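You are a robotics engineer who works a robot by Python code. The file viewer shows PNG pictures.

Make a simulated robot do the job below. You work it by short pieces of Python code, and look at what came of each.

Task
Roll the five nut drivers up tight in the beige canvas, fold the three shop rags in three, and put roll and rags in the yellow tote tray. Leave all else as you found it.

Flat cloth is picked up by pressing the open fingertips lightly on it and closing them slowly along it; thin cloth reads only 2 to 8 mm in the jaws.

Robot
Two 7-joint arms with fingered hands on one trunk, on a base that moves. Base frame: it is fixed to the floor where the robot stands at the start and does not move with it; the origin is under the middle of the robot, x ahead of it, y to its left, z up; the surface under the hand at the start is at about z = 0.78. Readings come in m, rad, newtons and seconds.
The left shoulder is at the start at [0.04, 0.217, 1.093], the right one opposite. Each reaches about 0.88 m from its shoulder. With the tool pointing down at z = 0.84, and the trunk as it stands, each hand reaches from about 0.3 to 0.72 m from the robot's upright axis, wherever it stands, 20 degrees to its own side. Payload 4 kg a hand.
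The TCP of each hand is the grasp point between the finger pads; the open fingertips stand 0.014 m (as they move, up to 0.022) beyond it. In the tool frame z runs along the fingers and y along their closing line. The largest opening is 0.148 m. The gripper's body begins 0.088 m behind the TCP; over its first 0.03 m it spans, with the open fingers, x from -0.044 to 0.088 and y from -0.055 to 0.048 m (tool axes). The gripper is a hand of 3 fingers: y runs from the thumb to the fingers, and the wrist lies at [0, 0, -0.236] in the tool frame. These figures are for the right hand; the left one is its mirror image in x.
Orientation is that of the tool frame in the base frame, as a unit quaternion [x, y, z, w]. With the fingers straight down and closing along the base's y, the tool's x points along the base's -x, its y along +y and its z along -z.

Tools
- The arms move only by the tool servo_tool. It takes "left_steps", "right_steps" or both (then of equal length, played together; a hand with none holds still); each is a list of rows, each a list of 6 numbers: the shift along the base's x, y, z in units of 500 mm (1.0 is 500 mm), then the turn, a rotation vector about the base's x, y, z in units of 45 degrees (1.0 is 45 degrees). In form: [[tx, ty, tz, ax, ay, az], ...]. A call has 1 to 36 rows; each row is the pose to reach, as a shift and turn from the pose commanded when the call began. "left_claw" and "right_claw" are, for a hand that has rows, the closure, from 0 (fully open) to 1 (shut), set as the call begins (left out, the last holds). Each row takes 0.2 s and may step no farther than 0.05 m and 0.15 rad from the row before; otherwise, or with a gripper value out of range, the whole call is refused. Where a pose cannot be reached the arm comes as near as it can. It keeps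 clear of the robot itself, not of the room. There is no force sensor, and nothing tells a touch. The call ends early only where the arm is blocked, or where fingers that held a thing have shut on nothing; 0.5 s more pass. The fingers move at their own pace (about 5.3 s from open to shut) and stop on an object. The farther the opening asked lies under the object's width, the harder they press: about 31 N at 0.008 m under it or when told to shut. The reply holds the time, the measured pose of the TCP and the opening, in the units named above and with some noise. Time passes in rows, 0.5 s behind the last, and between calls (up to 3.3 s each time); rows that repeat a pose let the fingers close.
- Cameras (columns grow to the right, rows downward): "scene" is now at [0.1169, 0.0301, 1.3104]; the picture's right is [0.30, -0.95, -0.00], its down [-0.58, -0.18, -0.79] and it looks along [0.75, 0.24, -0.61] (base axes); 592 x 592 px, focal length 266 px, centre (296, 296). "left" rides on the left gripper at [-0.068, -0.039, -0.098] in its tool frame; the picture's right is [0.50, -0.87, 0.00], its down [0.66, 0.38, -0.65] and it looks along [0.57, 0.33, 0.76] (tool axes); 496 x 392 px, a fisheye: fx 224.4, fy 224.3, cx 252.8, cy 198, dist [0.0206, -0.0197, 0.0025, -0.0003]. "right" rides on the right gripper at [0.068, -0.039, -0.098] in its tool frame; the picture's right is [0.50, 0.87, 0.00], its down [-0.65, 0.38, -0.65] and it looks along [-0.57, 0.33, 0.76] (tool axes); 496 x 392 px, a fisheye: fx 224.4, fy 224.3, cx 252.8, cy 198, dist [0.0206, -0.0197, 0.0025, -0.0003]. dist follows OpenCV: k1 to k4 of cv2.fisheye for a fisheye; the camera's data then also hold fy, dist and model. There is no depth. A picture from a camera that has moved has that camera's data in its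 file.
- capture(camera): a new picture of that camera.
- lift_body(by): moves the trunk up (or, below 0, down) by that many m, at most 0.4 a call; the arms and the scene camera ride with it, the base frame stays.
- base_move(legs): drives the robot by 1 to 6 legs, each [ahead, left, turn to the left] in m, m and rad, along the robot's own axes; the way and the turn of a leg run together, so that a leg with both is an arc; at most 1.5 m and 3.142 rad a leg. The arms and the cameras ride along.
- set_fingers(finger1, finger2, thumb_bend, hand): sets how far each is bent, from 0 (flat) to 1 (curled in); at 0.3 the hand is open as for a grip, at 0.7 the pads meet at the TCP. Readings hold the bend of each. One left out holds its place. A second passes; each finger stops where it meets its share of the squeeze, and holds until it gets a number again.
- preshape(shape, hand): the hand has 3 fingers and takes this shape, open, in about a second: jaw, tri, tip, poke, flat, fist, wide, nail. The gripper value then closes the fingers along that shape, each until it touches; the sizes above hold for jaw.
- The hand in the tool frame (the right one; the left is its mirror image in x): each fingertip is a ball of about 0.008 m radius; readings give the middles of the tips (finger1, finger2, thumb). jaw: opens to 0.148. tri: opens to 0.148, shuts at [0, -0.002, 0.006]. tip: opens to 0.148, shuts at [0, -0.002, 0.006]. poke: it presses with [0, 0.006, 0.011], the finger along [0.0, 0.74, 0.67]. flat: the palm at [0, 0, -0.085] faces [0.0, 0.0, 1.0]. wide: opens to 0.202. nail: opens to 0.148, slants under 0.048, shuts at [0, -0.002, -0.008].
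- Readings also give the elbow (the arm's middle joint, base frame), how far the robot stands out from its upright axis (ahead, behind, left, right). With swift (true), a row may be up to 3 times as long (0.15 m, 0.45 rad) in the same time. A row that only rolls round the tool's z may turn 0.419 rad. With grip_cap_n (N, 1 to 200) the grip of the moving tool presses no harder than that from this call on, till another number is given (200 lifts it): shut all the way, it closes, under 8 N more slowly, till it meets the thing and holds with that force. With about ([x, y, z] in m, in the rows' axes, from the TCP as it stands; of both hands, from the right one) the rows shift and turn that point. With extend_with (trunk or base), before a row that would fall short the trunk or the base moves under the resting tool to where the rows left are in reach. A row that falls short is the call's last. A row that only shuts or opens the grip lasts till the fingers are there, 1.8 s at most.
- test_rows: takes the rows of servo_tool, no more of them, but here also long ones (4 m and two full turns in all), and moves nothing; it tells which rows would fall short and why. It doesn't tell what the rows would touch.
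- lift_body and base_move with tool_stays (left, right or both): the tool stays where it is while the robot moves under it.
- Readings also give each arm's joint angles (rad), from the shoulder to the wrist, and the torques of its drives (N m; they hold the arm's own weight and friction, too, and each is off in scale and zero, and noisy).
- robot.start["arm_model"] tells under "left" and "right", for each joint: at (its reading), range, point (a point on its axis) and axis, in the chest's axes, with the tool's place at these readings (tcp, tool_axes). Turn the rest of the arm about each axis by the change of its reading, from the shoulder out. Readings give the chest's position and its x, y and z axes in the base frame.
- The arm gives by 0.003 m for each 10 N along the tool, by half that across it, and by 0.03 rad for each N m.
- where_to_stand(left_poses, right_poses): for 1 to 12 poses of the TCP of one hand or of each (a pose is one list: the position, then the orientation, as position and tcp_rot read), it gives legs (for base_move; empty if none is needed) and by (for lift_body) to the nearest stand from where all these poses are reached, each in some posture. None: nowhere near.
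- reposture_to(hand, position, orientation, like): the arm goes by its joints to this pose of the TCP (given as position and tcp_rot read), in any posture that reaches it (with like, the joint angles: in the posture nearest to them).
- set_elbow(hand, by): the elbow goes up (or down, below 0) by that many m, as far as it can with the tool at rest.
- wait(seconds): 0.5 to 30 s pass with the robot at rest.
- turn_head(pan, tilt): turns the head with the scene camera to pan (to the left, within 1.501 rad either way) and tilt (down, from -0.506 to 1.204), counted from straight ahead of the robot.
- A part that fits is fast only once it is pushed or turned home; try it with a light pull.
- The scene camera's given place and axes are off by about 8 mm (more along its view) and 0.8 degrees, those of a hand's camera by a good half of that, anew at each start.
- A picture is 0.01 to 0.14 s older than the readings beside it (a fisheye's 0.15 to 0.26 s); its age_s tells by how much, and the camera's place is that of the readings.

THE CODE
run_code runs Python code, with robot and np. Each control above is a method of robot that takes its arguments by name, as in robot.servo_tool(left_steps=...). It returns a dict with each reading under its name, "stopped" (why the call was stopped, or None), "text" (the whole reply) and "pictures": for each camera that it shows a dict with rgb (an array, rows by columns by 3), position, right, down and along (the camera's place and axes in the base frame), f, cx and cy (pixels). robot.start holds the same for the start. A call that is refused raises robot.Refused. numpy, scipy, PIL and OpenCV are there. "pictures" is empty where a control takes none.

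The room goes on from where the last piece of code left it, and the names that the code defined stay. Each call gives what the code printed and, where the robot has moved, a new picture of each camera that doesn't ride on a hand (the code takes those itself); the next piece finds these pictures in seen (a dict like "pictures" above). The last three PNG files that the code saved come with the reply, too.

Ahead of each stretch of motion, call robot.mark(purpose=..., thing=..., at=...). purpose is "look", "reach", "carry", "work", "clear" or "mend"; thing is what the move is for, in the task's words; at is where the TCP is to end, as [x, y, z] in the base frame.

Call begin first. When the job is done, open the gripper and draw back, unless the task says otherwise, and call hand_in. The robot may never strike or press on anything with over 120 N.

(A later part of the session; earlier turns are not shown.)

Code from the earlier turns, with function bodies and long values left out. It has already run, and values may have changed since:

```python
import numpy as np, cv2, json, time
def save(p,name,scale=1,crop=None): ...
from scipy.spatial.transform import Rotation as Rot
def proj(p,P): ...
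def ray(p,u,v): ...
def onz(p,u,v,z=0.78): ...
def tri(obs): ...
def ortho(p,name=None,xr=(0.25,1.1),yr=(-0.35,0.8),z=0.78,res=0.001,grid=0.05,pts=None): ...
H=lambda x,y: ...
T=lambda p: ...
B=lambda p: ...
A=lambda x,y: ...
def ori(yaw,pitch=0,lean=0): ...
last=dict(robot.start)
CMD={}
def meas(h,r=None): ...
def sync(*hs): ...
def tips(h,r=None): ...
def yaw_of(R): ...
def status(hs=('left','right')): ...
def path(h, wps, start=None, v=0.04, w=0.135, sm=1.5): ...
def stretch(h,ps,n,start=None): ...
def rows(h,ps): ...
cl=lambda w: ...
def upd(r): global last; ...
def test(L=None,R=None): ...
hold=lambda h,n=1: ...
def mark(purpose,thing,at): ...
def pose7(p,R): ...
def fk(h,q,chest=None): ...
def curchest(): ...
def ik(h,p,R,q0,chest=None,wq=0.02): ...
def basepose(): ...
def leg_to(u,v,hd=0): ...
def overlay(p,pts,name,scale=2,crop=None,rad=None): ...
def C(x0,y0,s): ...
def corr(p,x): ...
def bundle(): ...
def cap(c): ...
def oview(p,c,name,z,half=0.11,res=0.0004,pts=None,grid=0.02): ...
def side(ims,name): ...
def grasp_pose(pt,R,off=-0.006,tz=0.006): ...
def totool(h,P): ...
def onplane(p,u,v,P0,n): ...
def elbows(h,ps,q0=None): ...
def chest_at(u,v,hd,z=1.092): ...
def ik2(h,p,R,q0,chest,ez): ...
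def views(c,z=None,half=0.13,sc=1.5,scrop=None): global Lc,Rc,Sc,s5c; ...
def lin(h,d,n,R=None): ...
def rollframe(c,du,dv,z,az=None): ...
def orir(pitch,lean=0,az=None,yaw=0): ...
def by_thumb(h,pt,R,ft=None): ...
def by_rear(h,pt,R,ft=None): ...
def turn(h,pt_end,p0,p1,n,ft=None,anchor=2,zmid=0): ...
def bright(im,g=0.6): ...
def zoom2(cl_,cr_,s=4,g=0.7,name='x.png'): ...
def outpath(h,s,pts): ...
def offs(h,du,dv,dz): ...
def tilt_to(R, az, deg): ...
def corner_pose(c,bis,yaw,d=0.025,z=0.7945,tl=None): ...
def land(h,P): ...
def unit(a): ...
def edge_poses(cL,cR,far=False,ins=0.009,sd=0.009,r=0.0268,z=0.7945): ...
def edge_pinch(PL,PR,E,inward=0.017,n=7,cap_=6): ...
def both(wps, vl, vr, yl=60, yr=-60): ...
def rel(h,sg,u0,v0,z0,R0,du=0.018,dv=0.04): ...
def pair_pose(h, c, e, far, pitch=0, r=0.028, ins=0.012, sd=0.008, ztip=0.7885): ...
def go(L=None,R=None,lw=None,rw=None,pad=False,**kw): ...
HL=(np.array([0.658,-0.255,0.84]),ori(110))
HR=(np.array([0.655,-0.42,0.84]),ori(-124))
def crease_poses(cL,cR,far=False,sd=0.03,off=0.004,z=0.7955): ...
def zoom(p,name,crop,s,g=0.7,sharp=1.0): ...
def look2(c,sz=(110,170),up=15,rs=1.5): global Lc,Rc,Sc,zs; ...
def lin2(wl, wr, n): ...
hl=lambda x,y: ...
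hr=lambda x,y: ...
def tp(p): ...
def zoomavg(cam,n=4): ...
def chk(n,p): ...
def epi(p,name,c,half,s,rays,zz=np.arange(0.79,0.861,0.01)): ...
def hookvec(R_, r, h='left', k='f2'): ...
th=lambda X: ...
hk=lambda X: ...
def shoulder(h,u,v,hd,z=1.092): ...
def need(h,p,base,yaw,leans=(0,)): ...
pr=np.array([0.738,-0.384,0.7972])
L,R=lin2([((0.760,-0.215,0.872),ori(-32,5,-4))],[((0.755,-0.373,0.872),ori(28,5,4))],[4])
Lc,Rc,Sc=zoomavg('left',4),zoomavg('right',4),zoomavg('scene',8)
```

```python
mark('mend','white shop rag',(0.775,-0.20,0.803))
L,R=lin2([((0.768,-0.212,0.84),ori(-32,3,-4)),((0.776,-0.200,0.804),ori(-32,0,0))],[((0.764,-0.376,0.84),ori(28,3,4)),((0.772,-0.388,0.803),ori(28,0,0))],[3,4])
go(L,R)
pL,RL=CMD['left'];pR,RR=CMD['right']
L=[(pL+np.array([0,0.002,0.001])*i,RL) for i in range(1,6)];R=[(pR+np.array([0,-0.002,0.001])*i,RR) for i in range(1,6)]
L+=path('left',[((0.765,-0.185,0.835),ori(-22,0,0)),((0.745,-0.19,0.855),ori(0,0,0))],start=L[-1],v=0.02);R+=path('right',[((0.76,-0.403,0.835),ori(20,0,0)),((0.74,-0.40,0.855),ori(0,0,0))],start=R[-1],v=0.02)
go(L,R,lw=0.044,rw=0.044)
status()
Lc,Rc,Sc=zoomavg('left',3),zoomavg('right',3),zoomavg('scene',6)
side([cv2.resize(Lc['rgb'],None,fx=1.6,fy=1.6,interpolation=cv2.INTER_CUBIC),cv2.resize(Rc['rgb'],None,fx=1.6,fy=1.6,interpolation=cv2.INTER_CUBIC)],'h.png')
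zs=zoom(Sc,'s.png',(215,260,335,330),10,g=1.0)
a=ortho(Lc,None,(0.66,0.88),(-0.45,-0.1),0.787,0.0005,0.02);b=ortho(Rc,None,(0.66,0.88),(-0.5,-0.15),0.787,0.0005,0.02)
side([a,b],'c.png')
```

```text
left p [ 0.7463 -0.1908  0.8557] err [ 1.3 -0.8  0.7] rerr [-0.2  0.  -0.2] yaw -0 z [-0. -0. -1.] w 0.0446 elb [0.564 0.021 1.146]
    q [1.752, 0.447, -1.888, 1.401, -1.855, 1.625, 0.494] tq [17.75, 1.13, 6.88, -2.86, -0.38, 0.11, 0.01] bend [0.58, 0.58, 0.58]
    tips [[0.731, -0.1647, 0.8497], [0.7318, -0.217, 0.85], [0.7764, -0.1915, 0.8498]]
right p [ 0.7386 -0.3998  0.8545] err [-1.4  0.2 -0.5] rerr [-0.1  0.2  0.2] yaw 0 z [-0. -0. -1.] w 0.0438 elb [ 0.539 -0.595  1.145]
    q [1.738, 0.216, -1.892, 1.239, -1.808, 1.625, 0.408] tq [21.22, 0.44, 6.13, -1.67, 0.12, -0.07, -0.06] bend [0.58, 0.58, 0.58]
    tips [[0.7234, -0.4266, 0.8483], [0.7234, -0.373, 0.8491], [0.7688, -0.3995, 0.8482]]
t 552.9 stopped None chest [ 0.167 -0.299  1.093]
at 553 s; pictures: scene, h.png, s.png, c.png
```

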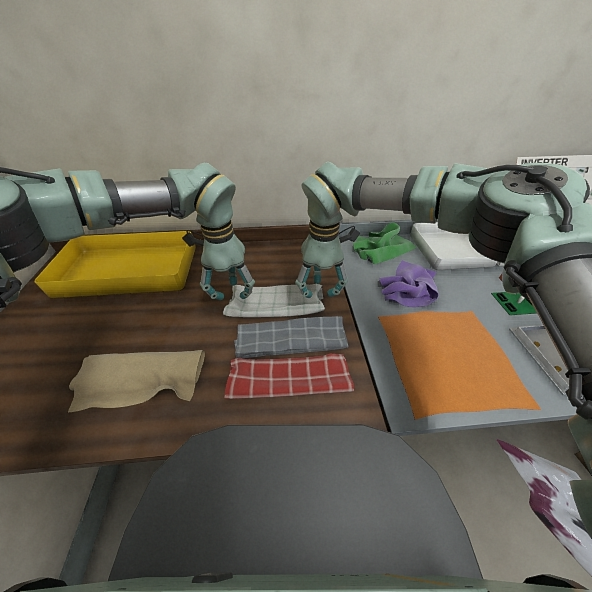

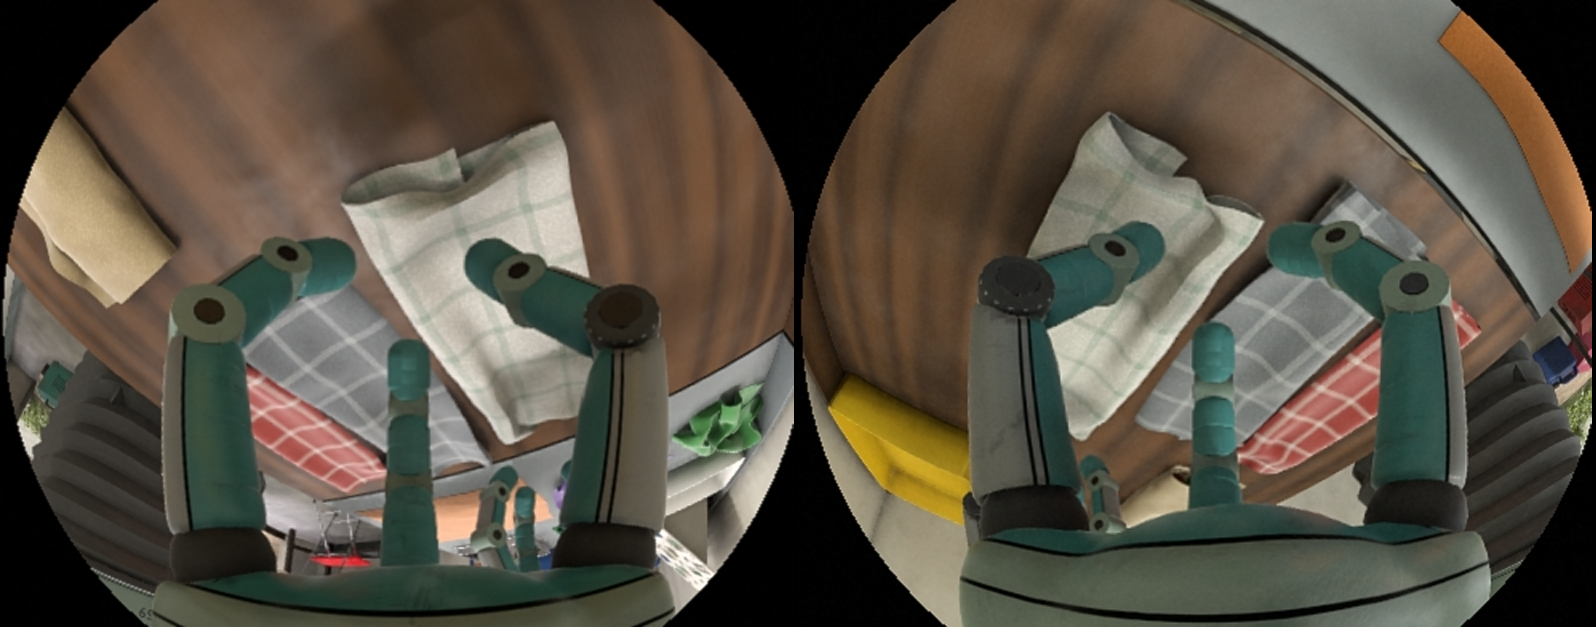

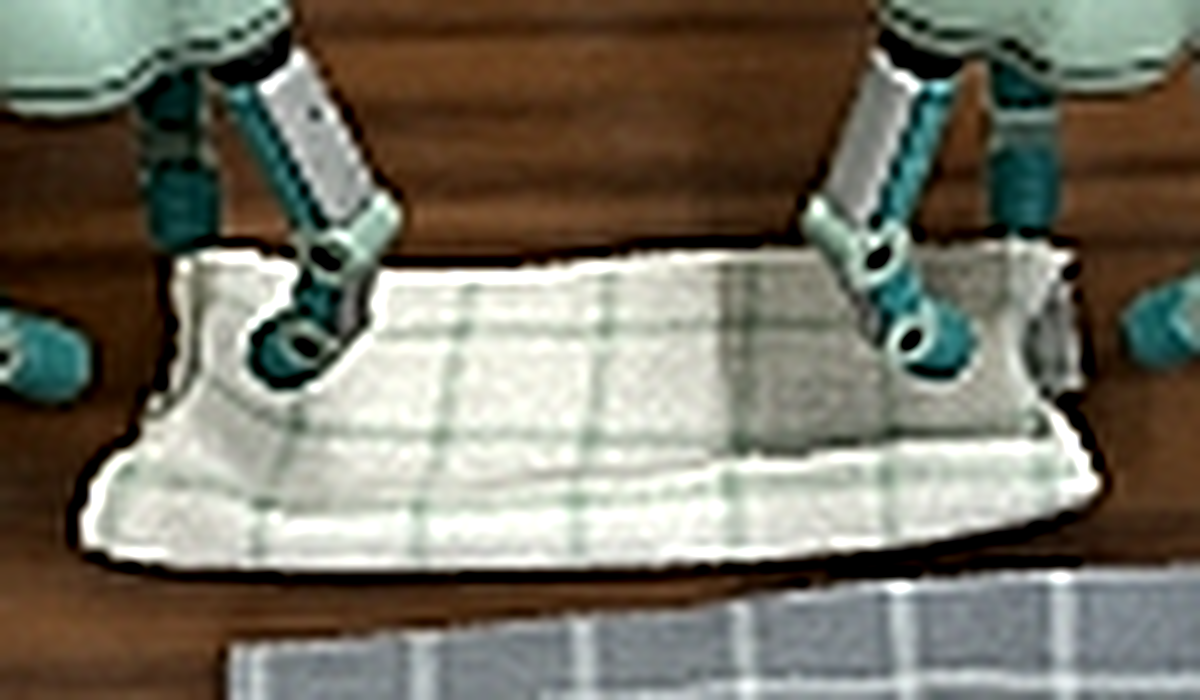

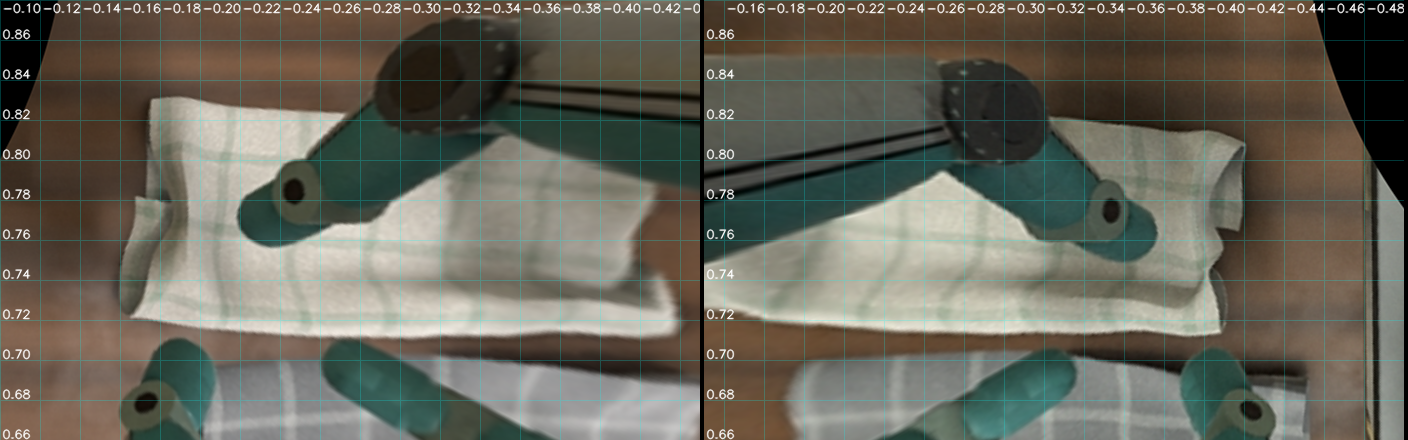

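```python
def arm(h,poses,base,q0=None,z=1.092):
    q=np.array(q0 if q0 is not None else last[h+'_joint angles']);ch=chest_at(*base,z);o=[]
    for p,R in poses:
        q,e,er,pts=ik(h,np.array(p),R,q,chest=ch,wq=0.01);w=np.array(p)+R.apply([0,0,-0.236])
        o.append(np.r_[pts[3],np.linalg.norm(w-shoulder(h,*base,z)),e,er,q])
    return np.array(o)
np.set_printoptions(linewidth=200,suppress=True)
for base in[(0.16,0.03,4),(0.16,0.0,5),(0.16,-0.04,8)]:
    print(base)
    for h,v in(('left',0.228),('right',0.058)):
        ps=[((0.80,v,1.04),ori(0,10)),((0.88,v,1.04),ori(0,30)),((0.90,v,0.97),ori(0,32)),((0.96,v,0.875),ori(0,42)),((0.92,v,0.812),ori(0,30)),((0.90,v,0.88),ori(0,28))]
        print(h);print(arm(h,ps,base).round(3))
```

```text
(0.16, 0.03, 4)
left
[[ 0.509  0.346  1.234  0.597  0.     0.     1.997  0.284 -1.897  0.941 -1.788  1.827 -0.037]
 [ 0.516  0.355  1.209  0.592  0.     0.     1.917  0.309 -1.8    0.981 -1.941  1.451  0.2  ]
 [ 0.527  0.357  1.165  0.59   0.     0.     1.788  0.313 -1.795  0.993 -2.006  1.299  0.304]
 [ 0.543  0.326  1.085  0.614  0.     0.     1.558  0.224 -1.759  0.772 -2.12   0.938  0.423]
 [ 0.543  0.321  1.065  0.617  0.     0.     1.504  0.209 -1.773  0.736 -2.019  1.078  0.278]
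 [ 0.538  0.346  1.115  0.599  0.     0.     1.645  0.28  -1.799  0.914 -2.007  1.229  0.298]]
right
[[ 0.549 -0.121  1.232  0.617  0.     0.     1.983 -0.028 -1.896  0.747 -1.768  1.869  0.201]
 [ 0.556 -0.128  1.216  0.612  0.     0.     1.934 -0.007 -1.869  0.799 -1.943  1.518  0.438]
 [ 0.569 -0.131  1.173  0.609  0.     0.     1.811  0.001 -1.882  0.821 -2.015  1.375  0.555]
 [ 0.571 -0.094  1.086  0.631  0.     0.     1.575 -0.1   -1.905  0.539 -2.132  1.038  0.656]
 [ 0.567 -0.086  1.061  0.634  0.     0.     1.503 -0.12  -1.872  0.479 -2.028  1.157  0.486]
 [ 0.575 -0.119  1.117  0.617  0.     0.     1.659 -0.029 -1.886  0.73  -2.019  1.305  0.545]]
(0.16, 0.0, 5)
left
[[ 0.502  0.329  1.232  0.6    0.     0.     1.993  0.304 -1.905  0.912 -1.786  1.831 -0.105]
 [ 0.508  0.339  1.207  0.596  0.     0.     1.91   0.331 -1.796  0.952 -1.922  1.442  0.135]
 [ 0.52   0.341  1.163  0.594  0.     0.     1.781  0.334 -1.786  0.964 -1.981  1.286  0.236]
 [ 0.537  0.308  1.082  0.617  0.     0.     1.549  0.239 -1.74   0.732 -2.07   0.917  0.335]
 [ 0.537  0.302  1.063  0.62   0.     0.     1.497  0.222 -1.758  0.694 -1.98   1.066  0.193]
 [ 0.53   0.329  1.113  0.603  0.     0.     1.639  0.299 -1.79   0.882 -1.979  1.218  0.225]]
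right
[[ 0.547 -0.118  1.225  0.625  0.     0.     1.97  -0.102 -1.905  0.638 -1.77   1.897  0.173]
 [ 0.555 -0.127  1.211  0.62   0.     0.     1.924 -0.077 -1.879  0.699 -1.93   1.532  0.419]
 [ 0.568 -0.129  1.169  0.618  0.     0.     1.803 -0.066 -1.893  0.726 -1.997  1.385  0.538]
 [ 0.559 -0.077  1.075  0.639  0.     0.     1.545 -0.213 -1.907  0.327 -2.06   1.031  0.554]
 [ 0.549 -0.06   1.049  0.642  0.001  0.004  1.463 -0.264 -1.847  0.192 -1.975  1.156  0.341]
 [ 0.539 -0.034  1.086  0.626  0.006  0.032  1.567 -0.342 -1.824  0.035 -1.941  1.373  0.127]]
(0.16, -0.04, 8)
left
[[ 0.492  0.294  1.226  0.613  0.     0.     1.972  0.266 -1.912  0.787 -1.779  1.849 -0.247]
 [ 0.497  0.304  1.201  0.608  0.     0.     1.889  0.295 -1.782  0.833 -1.878  1.433 -0.001]
 [ 0.507  0.307  1.157  0.607  0.     0.     1.762  0.298 -1.767  0.845 -1.924  1.271  0.094]
 [ 0.526  0.263  1.075  0.63   0.     0.     1.527  0.17  -1.694  0.544 -1.937  0.889  0.104]
 [ 0.527  0.253  1.056  0.633  0.     0.     1.475  0.144 -1.717  0.484 -1.881  1.06  -0.034]
 [ 0.518  0.292  1.107  0.616  0.     0.     1.62   0.253 -1.768  0.745 -1.914  1.207  0.066]]
right
[[ 0.548 -0.117  1.218  0.633  0.     0.     1.954 -0.161 -1.922  0.517 -1.78   1.934  0.15 ]
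 [ 0.557 -0.127  1.206  0.628  0.     0.     1.914 -0.129 -1.9    0.597 -1.924  1.555  0.408]
 [ 0.57  -0.131  1.164  0.625  0.     0.     1.794 -0.114 -1.911  0.633 -1.984  1.405  0.533]
 [ 0.553 -0.077  1.068  0.645  0.003  0.012  1.522 -0.273 -1.912  0.191 -2.035  1.029  0.523]
 [ 0.551 -0.077  1.048  0.648  0.004  0.02   1.462 -0.27  -1.866  0.19  -1.986  1.155  0.406]
 [ 0.539 -0.052  1.084  0.633  0.003  0.015  1.564 -0.348 -1.839  0.035 -1.951  1.366  0.193]]
at 553 s; pictures: none, as the robot has not moved
```

```python
PL=(np.array([0.7225,-0.199,0.7958]),ori(0));PR=(np.array([0.7205,-0.377,0.7958]),ori(0))
mark('reach','white shop rag',PL[0])
L,R=lin2([(PL[0]+[0.002,0,0.02],PL[1]),PL],[(PR[0]+[0.002,0,0.02],PR[1]),PR],[2,2])
go(L,R)
print(meas('left')[0].round(4),meas('right')[0].round(4))
go(hold('left',2),hold('right',2),lw=0,rw=0,grip_cap_n=8)
print(last['left_bend'],last['right_bend'])
mark('carry','white shop rag',(0.92,0.228,0.812))
L,R=lin2([((0.735,-0.199,0.83),ori(0,3)),((0.765,-0.197,0.875),ori(0,8))],[((0.733,-0.376,0.83),ori(0,3)),((0.759,-0.372,0.875),ori(0,8))],[3,3])
go(L,R)
status()
Lc,Rc,Sc=zoomavg('left',2),zoomavg('right',2),zoomavg('scene',4)
side([cv2.resize(Lc['rgb'],None,fx=1.6,fy=1.6,interpolation=cv2.INTER_CUBIC),cv2.resize(Rc['rgb'],None,fx=1.6,fy=1.6,interpolation=cv2.INTER_CUBIC)],'h.png')
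zs=zoom(Sc,'s.png',(215,255,335,330),10,g=1.0)
```

```text
[ 0.7233 -0.1998  0.7964] [ 0.7189 -0.3773  0.7965]
[0.67, 0.69, 0.7] [0.69, 0.69, 0.7]
left p [ 0.766  -0.1971  0.8757] err [ 1.  -0.1  0.7] rerr [-0.2  0.2 -0. ] yaw 0 z [ 0.14 -0.   -0.99] w 0.0 elb [0.562 0.023 1.157]
    q [1.784, 0.454, -1.874, 1.457, -1.939, 1.567, 0.593] tq [17.79, -0.12, 7.31, -2.67, -0.49, 0.04, -0.08] bend [0.67, 0.69, 0.7]
    tips [[0.7601, -0.1877, 0.8682], [0.7608, -0.2038, 0.8666], [0.7744, -0.1974, 0.8696]]
right p [ 0.7577 -0.3719  0.875 ] err [-1.3  0.1  0. ] rerr [ 0.  -0.   0.2] yaw 0 z [ 0.14  0.   -0.99] w 0.0 elb [ 0.54  -0.583  1.157]
    q [1.77, 0.183, -1.869, 1.285, -1.885, 1.548, 0.543] tq [19.95, 0.72, 5.91, -1.35, -0.23, -0.33, -0.07] bend [0.7, 0.7, 0.7]
    tips [[0.7545, -0.3775, 0.8678], [0.7555, -0.3672, 0.8663], [0.7684, -0.3716, 0.8696]]
t 559.4 stopped None chest [ 0.167 -0.299  1.093]
at 560 s; pictures: scene, h.png, s.png
```

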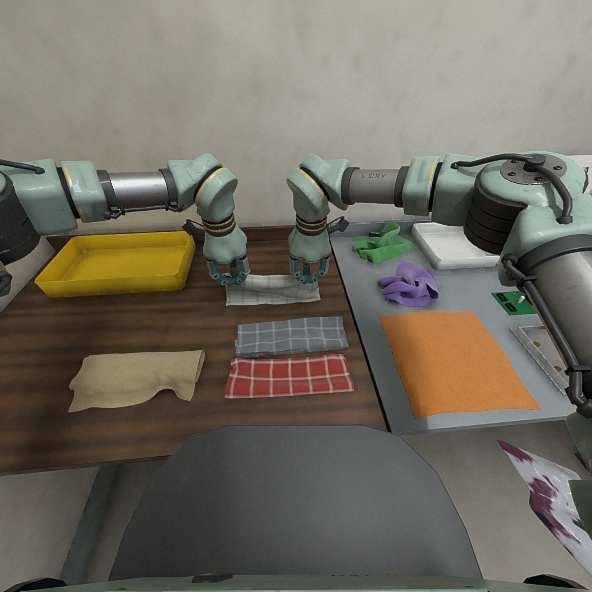

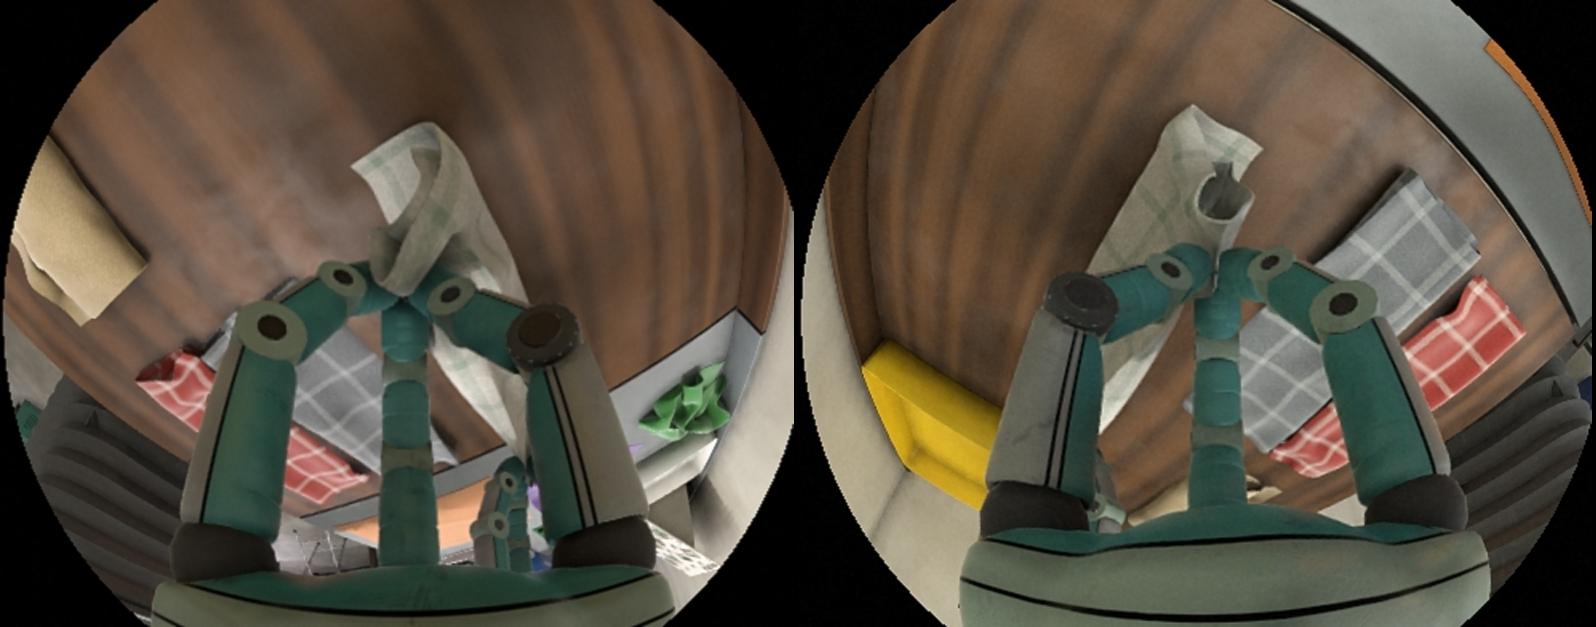

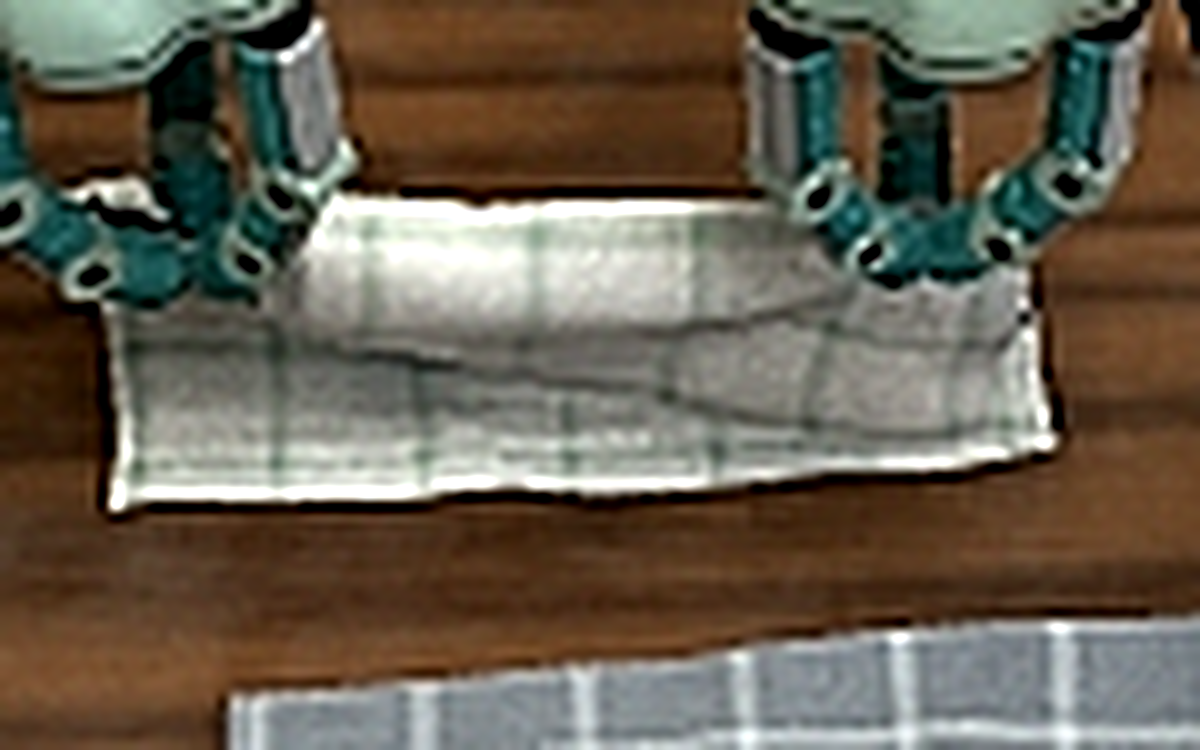

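```python
Lc,Rc=zoomavg('left',6),zoomavg('right',6)
zl=zoom(Lc,'a.png',(190,60,350,230),6,g=0.6)
zr=zoom(Rc,'b.png',(160,50,320,220),6,g=0.6)
```

```text
at 560 s; pictures: a.png, b.png
```

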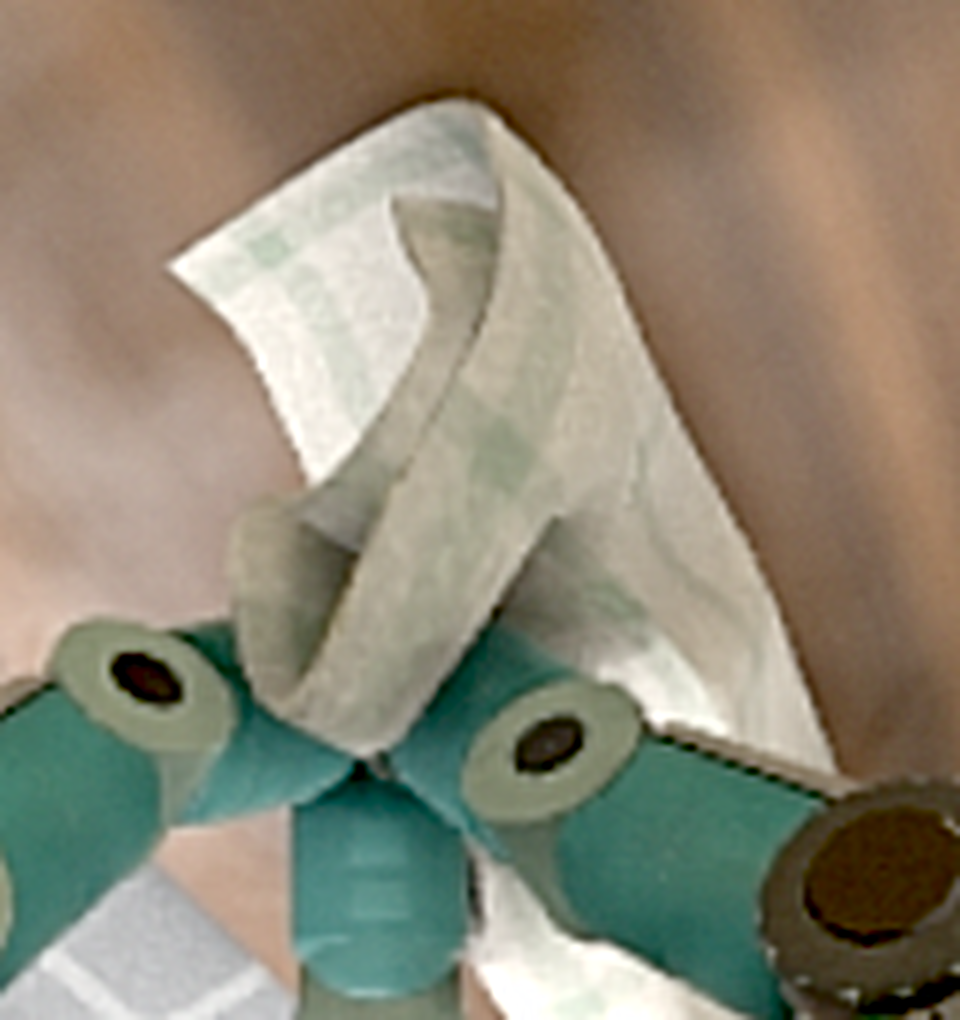

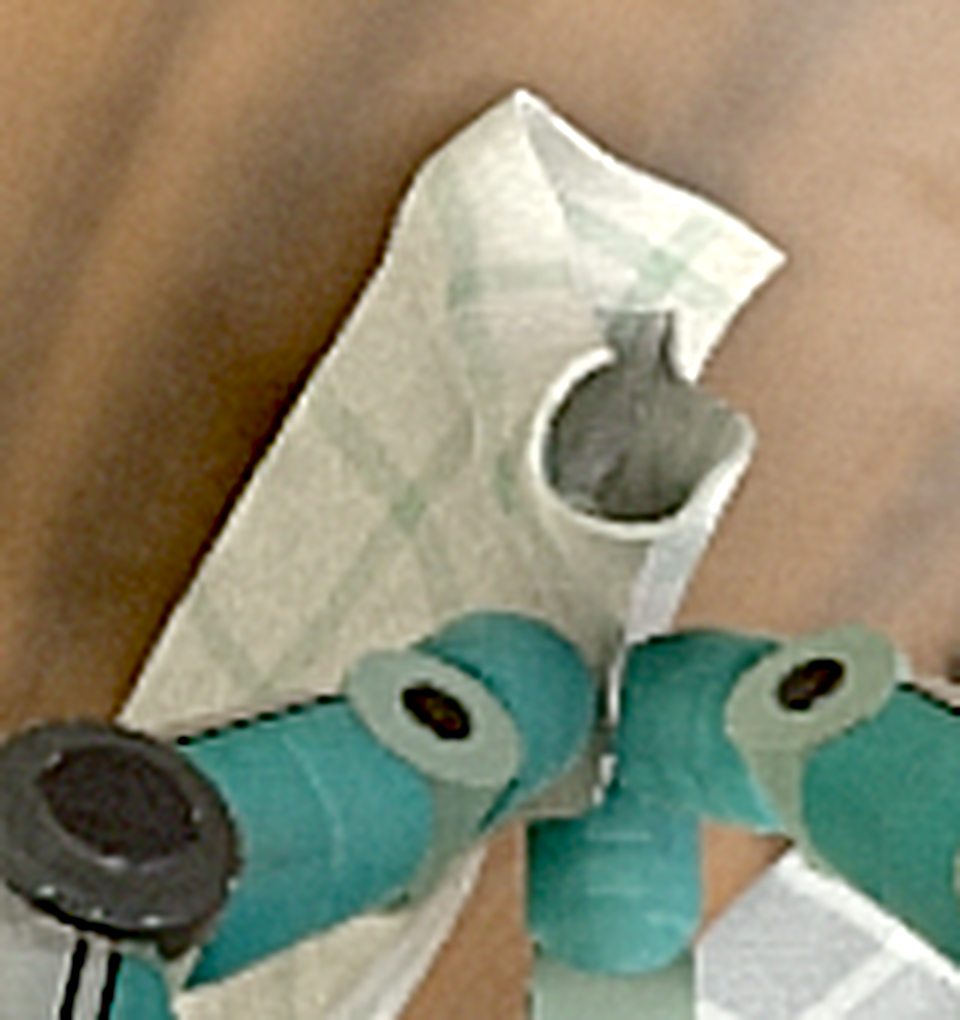

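```python
Sc=zoomavg('scene',12)
zs=zoom(Sc,'s.png',(218,268,328,312),12,g=1.3,sharp=0.7)
print('botL',onz(Lc,*zl(168,266),0.782).round(4),onz(Sc,218+7.5,255+50.7,0.782).round(4))
print('botR',onz(Rc,*zr(785,258),0.782).round(4),onz(Sc,215+105,255+44,0.782).round(4))
print('foldL',onz(Lc,*zl(460,100),0.785).round(4),'foldR',onz(Rc,*zr(520,92),0.785).round(4))
for z in (0.80,0.81,0.82,0.83,0.84):
    a=onz(Lc,*zl(393,200),z);b=onz(Rc,*zr(672,312),z)
    print(z,a.round(3),((proj(Sc,a)-[218,268]+.5)*12).round(),b.round(3),((proj(Sc,b)-[218,268]+.5)*12).round())
print([((proj(Sc,t)-[218,268]+.5)*12).round() for t in tips('left')])
```

```text
botL [ 0.7609 -0.1622  0.782 ] [ 0.7599 -0.1599  0.782 ]
botR [ 0.7621 -0.4084  0.782 ] [ 0.7644 -0.4097  0.782 ]
foldL [ 0.8083 -0.1626  0.785 ] foldR [ 0.8068 -0.4093  0.785 ]
0.8 [ 0.793 -0.167  0.8  ] [129. 292.] [ 0.773 -0.396  0.8  ] [1168.  298.]
0.81 [ 0.793 -0.165  0.81 ] [110. 260.] [ 0.773 -0.398  0.81 ] [1180.  263.]
0.82 [ 0.793 -0.163  0.82 ] [ 91. 228.] [ 0.774 -0.4    0.82 ] [1192.  227.]
0.83 [ 0.793 -0.16   0.83 ] [ 72. 195.] [ 0.775 -0.402  0.83 ] [1204.  190.]
0.84 [ 0.792 -0.158  0.84 ] [ 52. 162.] [ 0.776 -0.405  0.84 ] [1216.  152.]
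[array([155., 159.]), array([238., 158.]), array([209., 103.])]
at 560 s; pictures: s.png
```

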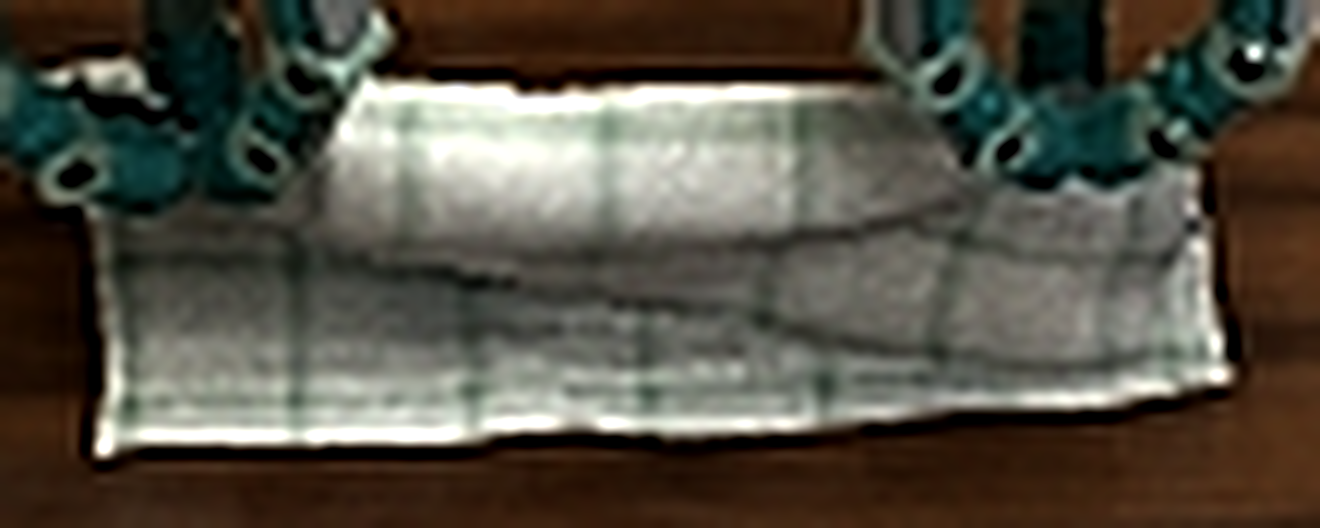

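```python
def ride(pose,b_from,b_to):
    # pose (bench) while the base is at b_from -> pose when the base is at b_to
    Rz=Rot.from_rotvec([0,0,np.radians(b_to[2]-b_from[2])])
    return (Rz.apply(np.array(pose[0])-[b_from[0],b_from[1],0])+[b_to[0],b_to[1],0],Rz*pose[1])
print(basepose())
b0=basepose();b0=(b0[0],b0[1],b0[2] if abs(b0[2])>0.5 else np.degrees(b0[2]));BT=(0.158,0.005,5)
HL=((0.885,0.231,1.03),ori(0,23));HR=((0.885,0.056,1.03),ori(0,27))
hl,hr=ride(HL,BT,b0),ride(HR,BT,b0)
print(hl[0],hr[0])
print(arm('left',[HL],BT).round(3),arm('right',[HR],BT).round(3))
L,R=lin2([((0.80,-0.196,0.935),orir(12,0,-2)),hl],[((0.79,-0.371,0.935),orir(14,0,-2)),hr],[4,7])
r=test(L,R)
print(leg_to(BT[0],BT[1],np.radians(BT[2])))
```

```text
(array([ 0.1623, -0.2981]), np.float64(-0.07313369122664476))
Traceback (most recent call last):
  File "code234", line 6, in <module>
    b0=basepose();b0=(b0[0],b0[1],b0[2] if abs(b0[2])>0.5 else np.degrees(b0[2]));BT=(0.158,0.005,5)
                                               ~~^^^
IndexError: tuple index out of range
at 560 s; pictures: none, as the robot has not moved
```

```python
def bp():
    p,a=basepose();return (float(p[0]),float(p[1]),float(np.degrees(a)))
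b0=bp();BT=(0.158,0.005,5)
HL=((0.885,0.231,1.03),ori(0,23));HR=((0.885,0.056,1.03),ori(0,27))
hl,hr=ride(HL,BT,b0),ride(HR,BT,b0)
print(hl[0],hr[0])
print(arm('left',[HL],BT).round(3),arm('right',[HR],BT).round(3))
L,R=lin2([((0.80,-0.196,0.935),orir(12,0,-2)),hl],[((0.79,-0.371,0.935),orir(14,0,-2)),hr],[4,7])
r=test(L,R)
print(leg_to(BT[0],BT[1],np.radians(BT[2])))
```

```text
[ 0.9161 -0.1911  1.03  ] [ 0.8881 -0.3639  1.03  ]
[[ 0.524  0.29   1.197  0.628  0.     0.     1.874  0.177 -1.816  0.598 -1.844  1.594 -0.148]] [[ 0.553 -0.103  1.197  0.632  0.     0.     1.885 -0.126 -1.876  0.525 -1.896  1.578  0.269]]
every row is in reach
left fingertips at the last pose, as now bent (base frame): [[0.91, 0.204, 1.021], [0.915, 0.189, 1.021], [0.925, 0.198, 1.027]]
right fingertips at the last pose, as now bent (base frame): [[0.96, 0.021, 1.022], [0.957, 0.031, 1.021], [0.97, 0.03, 1.028]]
[-0.0021940991169634677, 0.303480118239082, 0.1604001538263612]
at 560 s; pictures: scene
```

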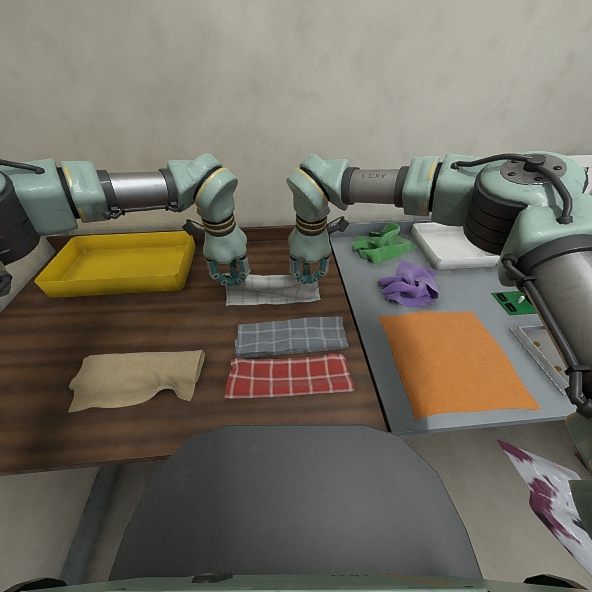

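```python
HL=((0.885,0.231,1.03),ori(0,26));HR=((0.885,0.056,1.03),ori(0,30))
hl,hr=ride(HL,BT,b0),ride(HR,BT,b0)
L,R=lin2([((0.80,-0.196,0.935),orir(12,0,-2)),hl],[((0.79,-0.371,0.935),orir(14,0,-2)),hr],[4,7])
go(L,R)
status()
e=ride((T(last['left_elbow']),Rot.identity()),b0,BT)[0];print('elbow after',e)
Sc=cap('scene');zoom(Sc,'a.png',(190,190,370,330),6,g=1.0)
ok=e[1]<0.335 and not last['stopped']
```

```text
left p [ 0.9167 -0.1921  1.0305] err [ 0.6 -0.9  0.5] rerr [-0.1 -0.1  0.3] yaw -9 z [ 0.43 -0.07 -0.9 ] w 0.0 elb [ 0.564 -0.044  1.205]
    q [1.904, 0.264, -1.812, 0.808, -1.874, 1.508, 0.024] tq [18.78, 1.06, 5.87, -3.13, -0.68, -0.51, 0.02] bend [0.68, 0.69, 0.7]
    tips [[0.9149, -0.1822, 1.0215], [0.9136, -0.1983, 1.0202], [0.9264, -0.1938, 1.0273]]
right p [ 0.8876 -0.3638  1.0303] err [-0.5  0.1  0.3] rerr [0.2 0.1 0.1] yaw -9 z [ 0.49 -0.08 -0.87] w 0.0 elb [ 0.533 -0.499  1.21 ]
    q [1.92, -0.042, -1.864, 0.749, -1.953, 1.518, 0.443] tq [20.73, 2.65, 4.34, -2.63, -0.29, -0.54, -0.15] bend [0.7, 0.7, 0.7]
    tips [[0.8864, -0.3693, 1.0224], [0.8879, -0.3597, 1.0221], [0.8994, -0.3655, 1.0293]]
t 563.7 stopped None chest [ 0.168 -0.298  1.093]
elbow after [0.5144 0.3196 1.205 ]
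at 564 s; pictures: scene, a.png
```

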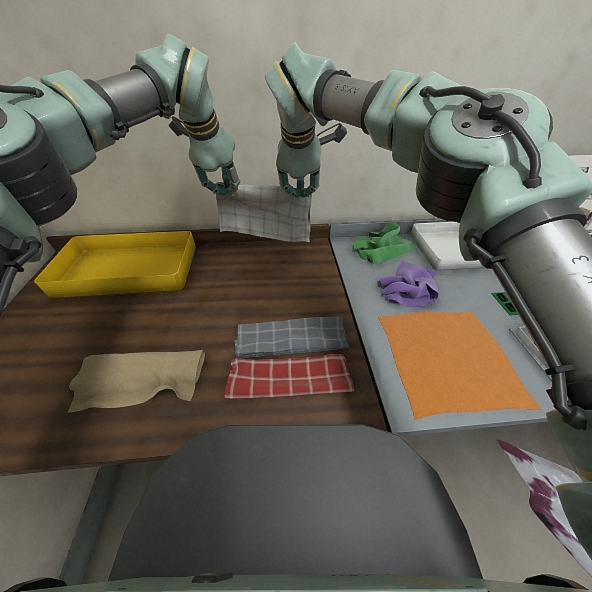

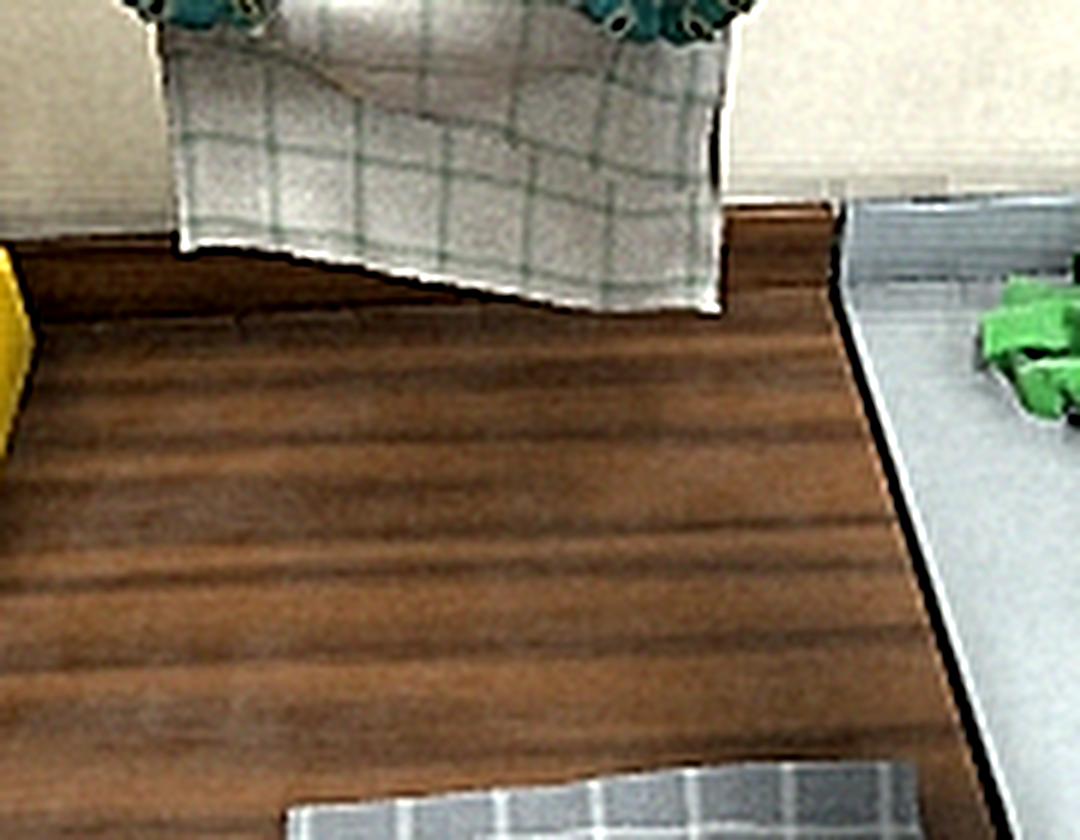

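```python
def drive(b,**kw):
    b0=bp();r=upd(robot.base_move(legs=[leg_to(b[0],b[1],np.radians(b[2]))],**kw));b1=bp()
    for h in('left','right'):
        if kw.get('tool_stays') not in(h,'both'): CMD[h]=ride(CMD[h],b0,b1)
    print('base',np.round(b1,4),r['stopped']);return r
drive(BT)
status()
Lc,Rc,Sc=zoomavg('left',3),zoomavg('right',3),zoomavg('scene',6)
side([cv2.resize(Lc['rgb'],None,fx=1.6,fy=1.6,interpolation=cv2.INTER_CUBIC),cv2.resize(Rc['rgb'],None,fx=1.6,fy=1.6,interpolation=cv2.INTER_CUBIC)],'h.png')
zs=zoom(Sc,'s.png',(180,160,350,310),7,g=1.0)
```

```text
base [0.1607 0.0108 4.8052] None
left p [0.8876 0.2345 1.0297] err [-0.8  0.1 -0.3] rerr [-0.2  0.  -0.2] yaw -0 z [ 0.44 -0.01 -0.9 ] w 0.0 elb [0.516 0.326 1.204]
    q [1.902, 0.265, -1.81, 0.808, -1.871, 1.508, 0.014] tq [18.68, 0.67, 5.52, -2.55, -0.6, -0.34, -0.06] bend [0.68, 0.69, 0.7]
    tips [[0.8844, 0.244, 1.0207], [0.8855, 0.2279, 1.0195], [0.8975, 0.2342, 1.0265]]
right p [0.8849 0.06   1.0295] err [-2.9  0.7 -0.5] rerr [-0.2  0.2 -0. ] yaw -0 z [ 0.5  -0.01 -0.87] w 0.0 elb [ 0.555 -0.129  1.21 ]
    q [1.92, -0.045, -1.868, 0.749, -1.953, 1.522, 0.443] tq [21.53, 2.4, 3.2, -2.41, -0.36, -0.49, -0.02] bend [0.7, 0.7, 0.7]
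    tips [[0.8846, 0.0544, 1.0216], [0.8845, 0.0641, 1.0213], [0.8968, 0.0602, 1.0285]]
t 567.4 stopped None chest [0.164 0.013 1.093]
at 568 s; pictures: scene, h.png, s.png
```

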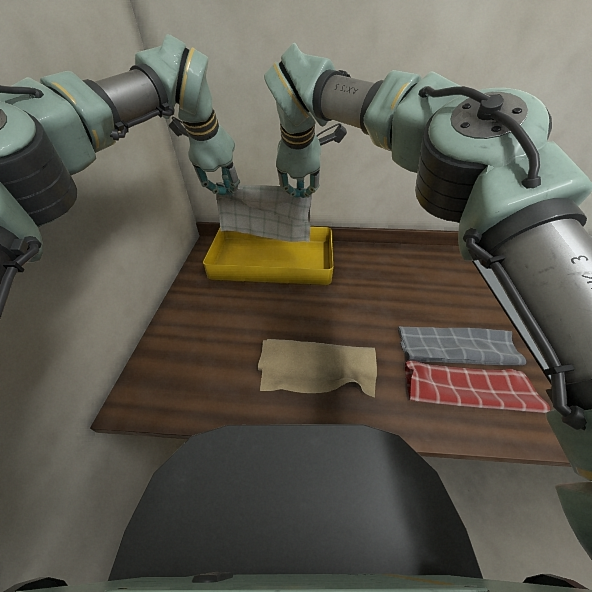

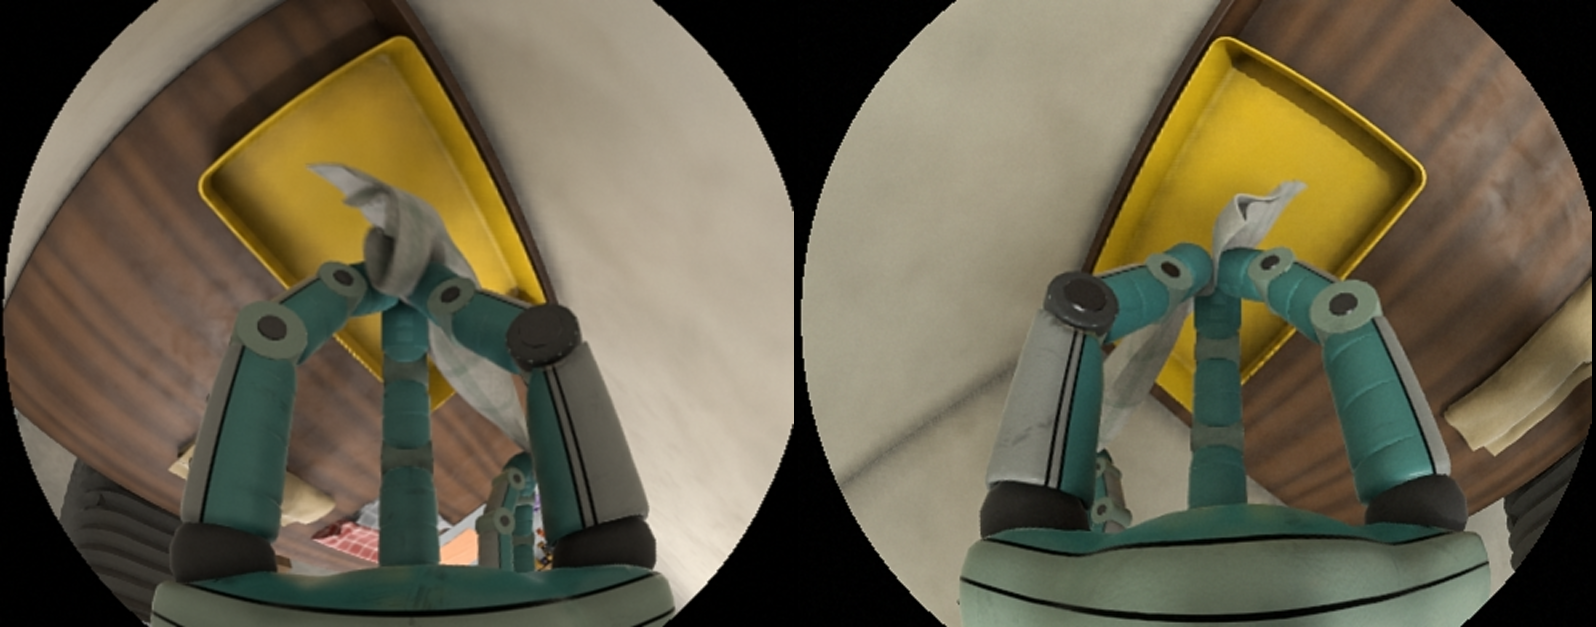

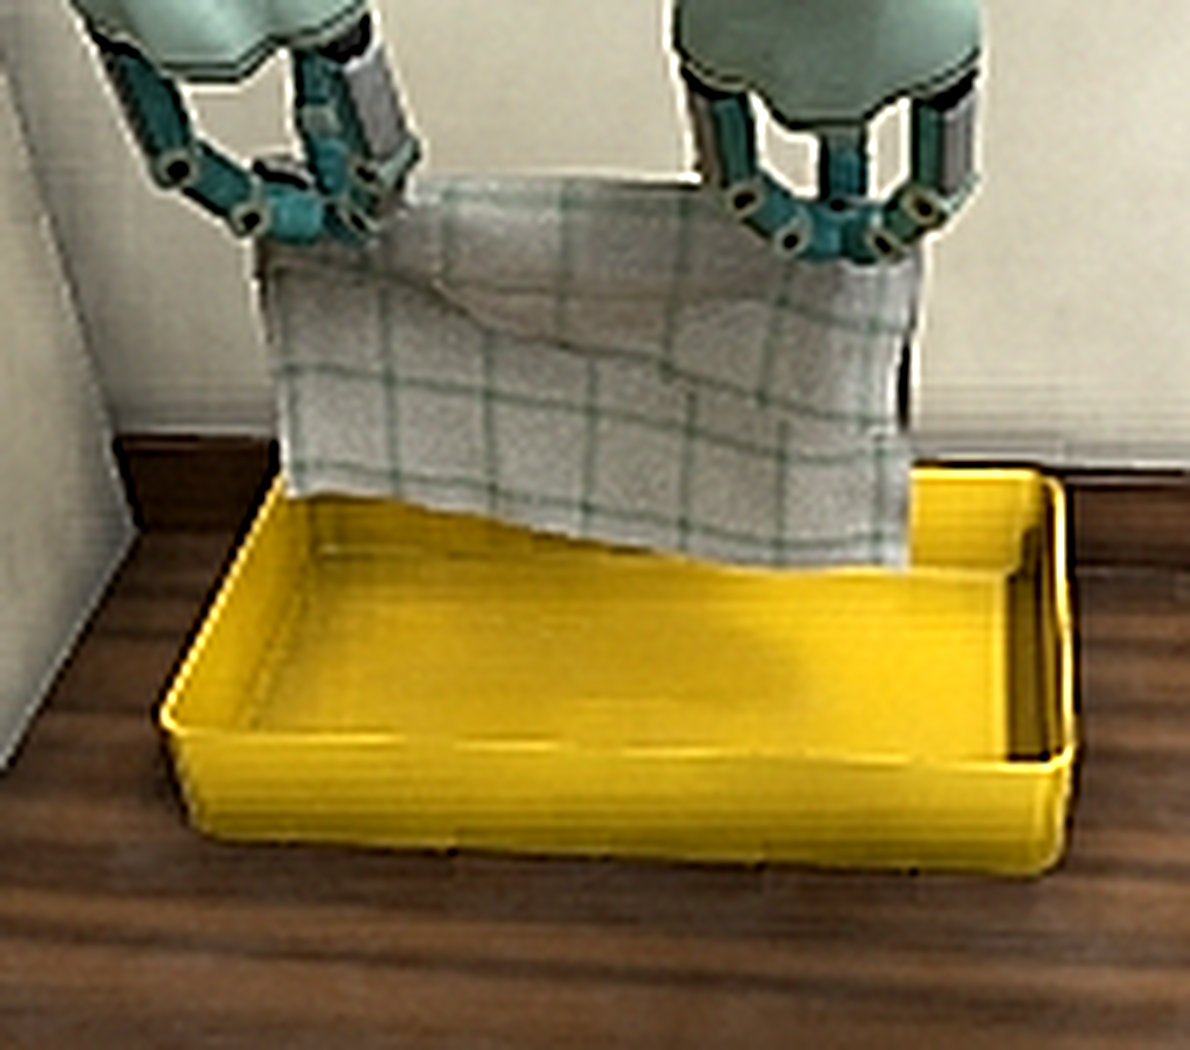

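```python
print('BL',tri([(Sc,*zs(290,497)),(Lc,307/1.6,166/1.6)]))
print('BR',tri([(Sc,*zs(907,568)),(Rc,(1306-794)/1.6,185/1.6)]))
print('flapL',tri([(Sc,*zs(268,268)),(Lc,343/1.6,203/1.6)]))
print('rimFL',tri([(Sc,*zs(165,728)),(Lc,200/1.6,187/1.6)]))
print('rimFR',tri([(Sc,*zs(1070,762)),(Rc,(1426-794)/1.6,178/1.6)]))
print('rimBR',tri([(Sc,*zs(1055,475)),(Rc,(1222-794)/1.6,37/1.6)]))
a=ortho(Lc,None,(0.78,1.08),(-0.08,0.46),0.835,0.0008,0.05);b=ortho(Rc,None,(0.78,1.08),(-0.08,0.46),0.835,0.0008,0.05)
side([a,b],'c.png')
zl=zoom(Lc,'a.png',(170,80,330,220),6,g=0.8);zr=zoom(Rc,'b.png',(220,90,350,200),7,g=0.8)
```

```text
BL (array([0.8983, 0.277 , 0.8987]), [array([-0.5,  0.2]), array([1.3, 0.6])])
BR (array([0.8968, 0.0317, 0.8797]), [array([0.1, 0. ]), array([-0.2,  0.3])])
flapL (array([0.8946, 0.2657, 0.9937]), [array([-1.1,  0.5]), array([4.3, 1.9])])
rimFL (array([0.8265, 0.316 , 0.8391]), [array([ 0.6, -0.1]), array([-1.1, -0.5])])
rimFR (array([ 0.8306, -0.0335,  0.8402]), [array([-0.3,  0. ]), array([ 0.4, -0.4])])
rimBR (array([ 1.0353, -0.0311,  0.8401]), [array([-0.,  0.]), array([ 0.1, -0.1])])
at 568 s; pictures: c.png, a.png, b.png
```

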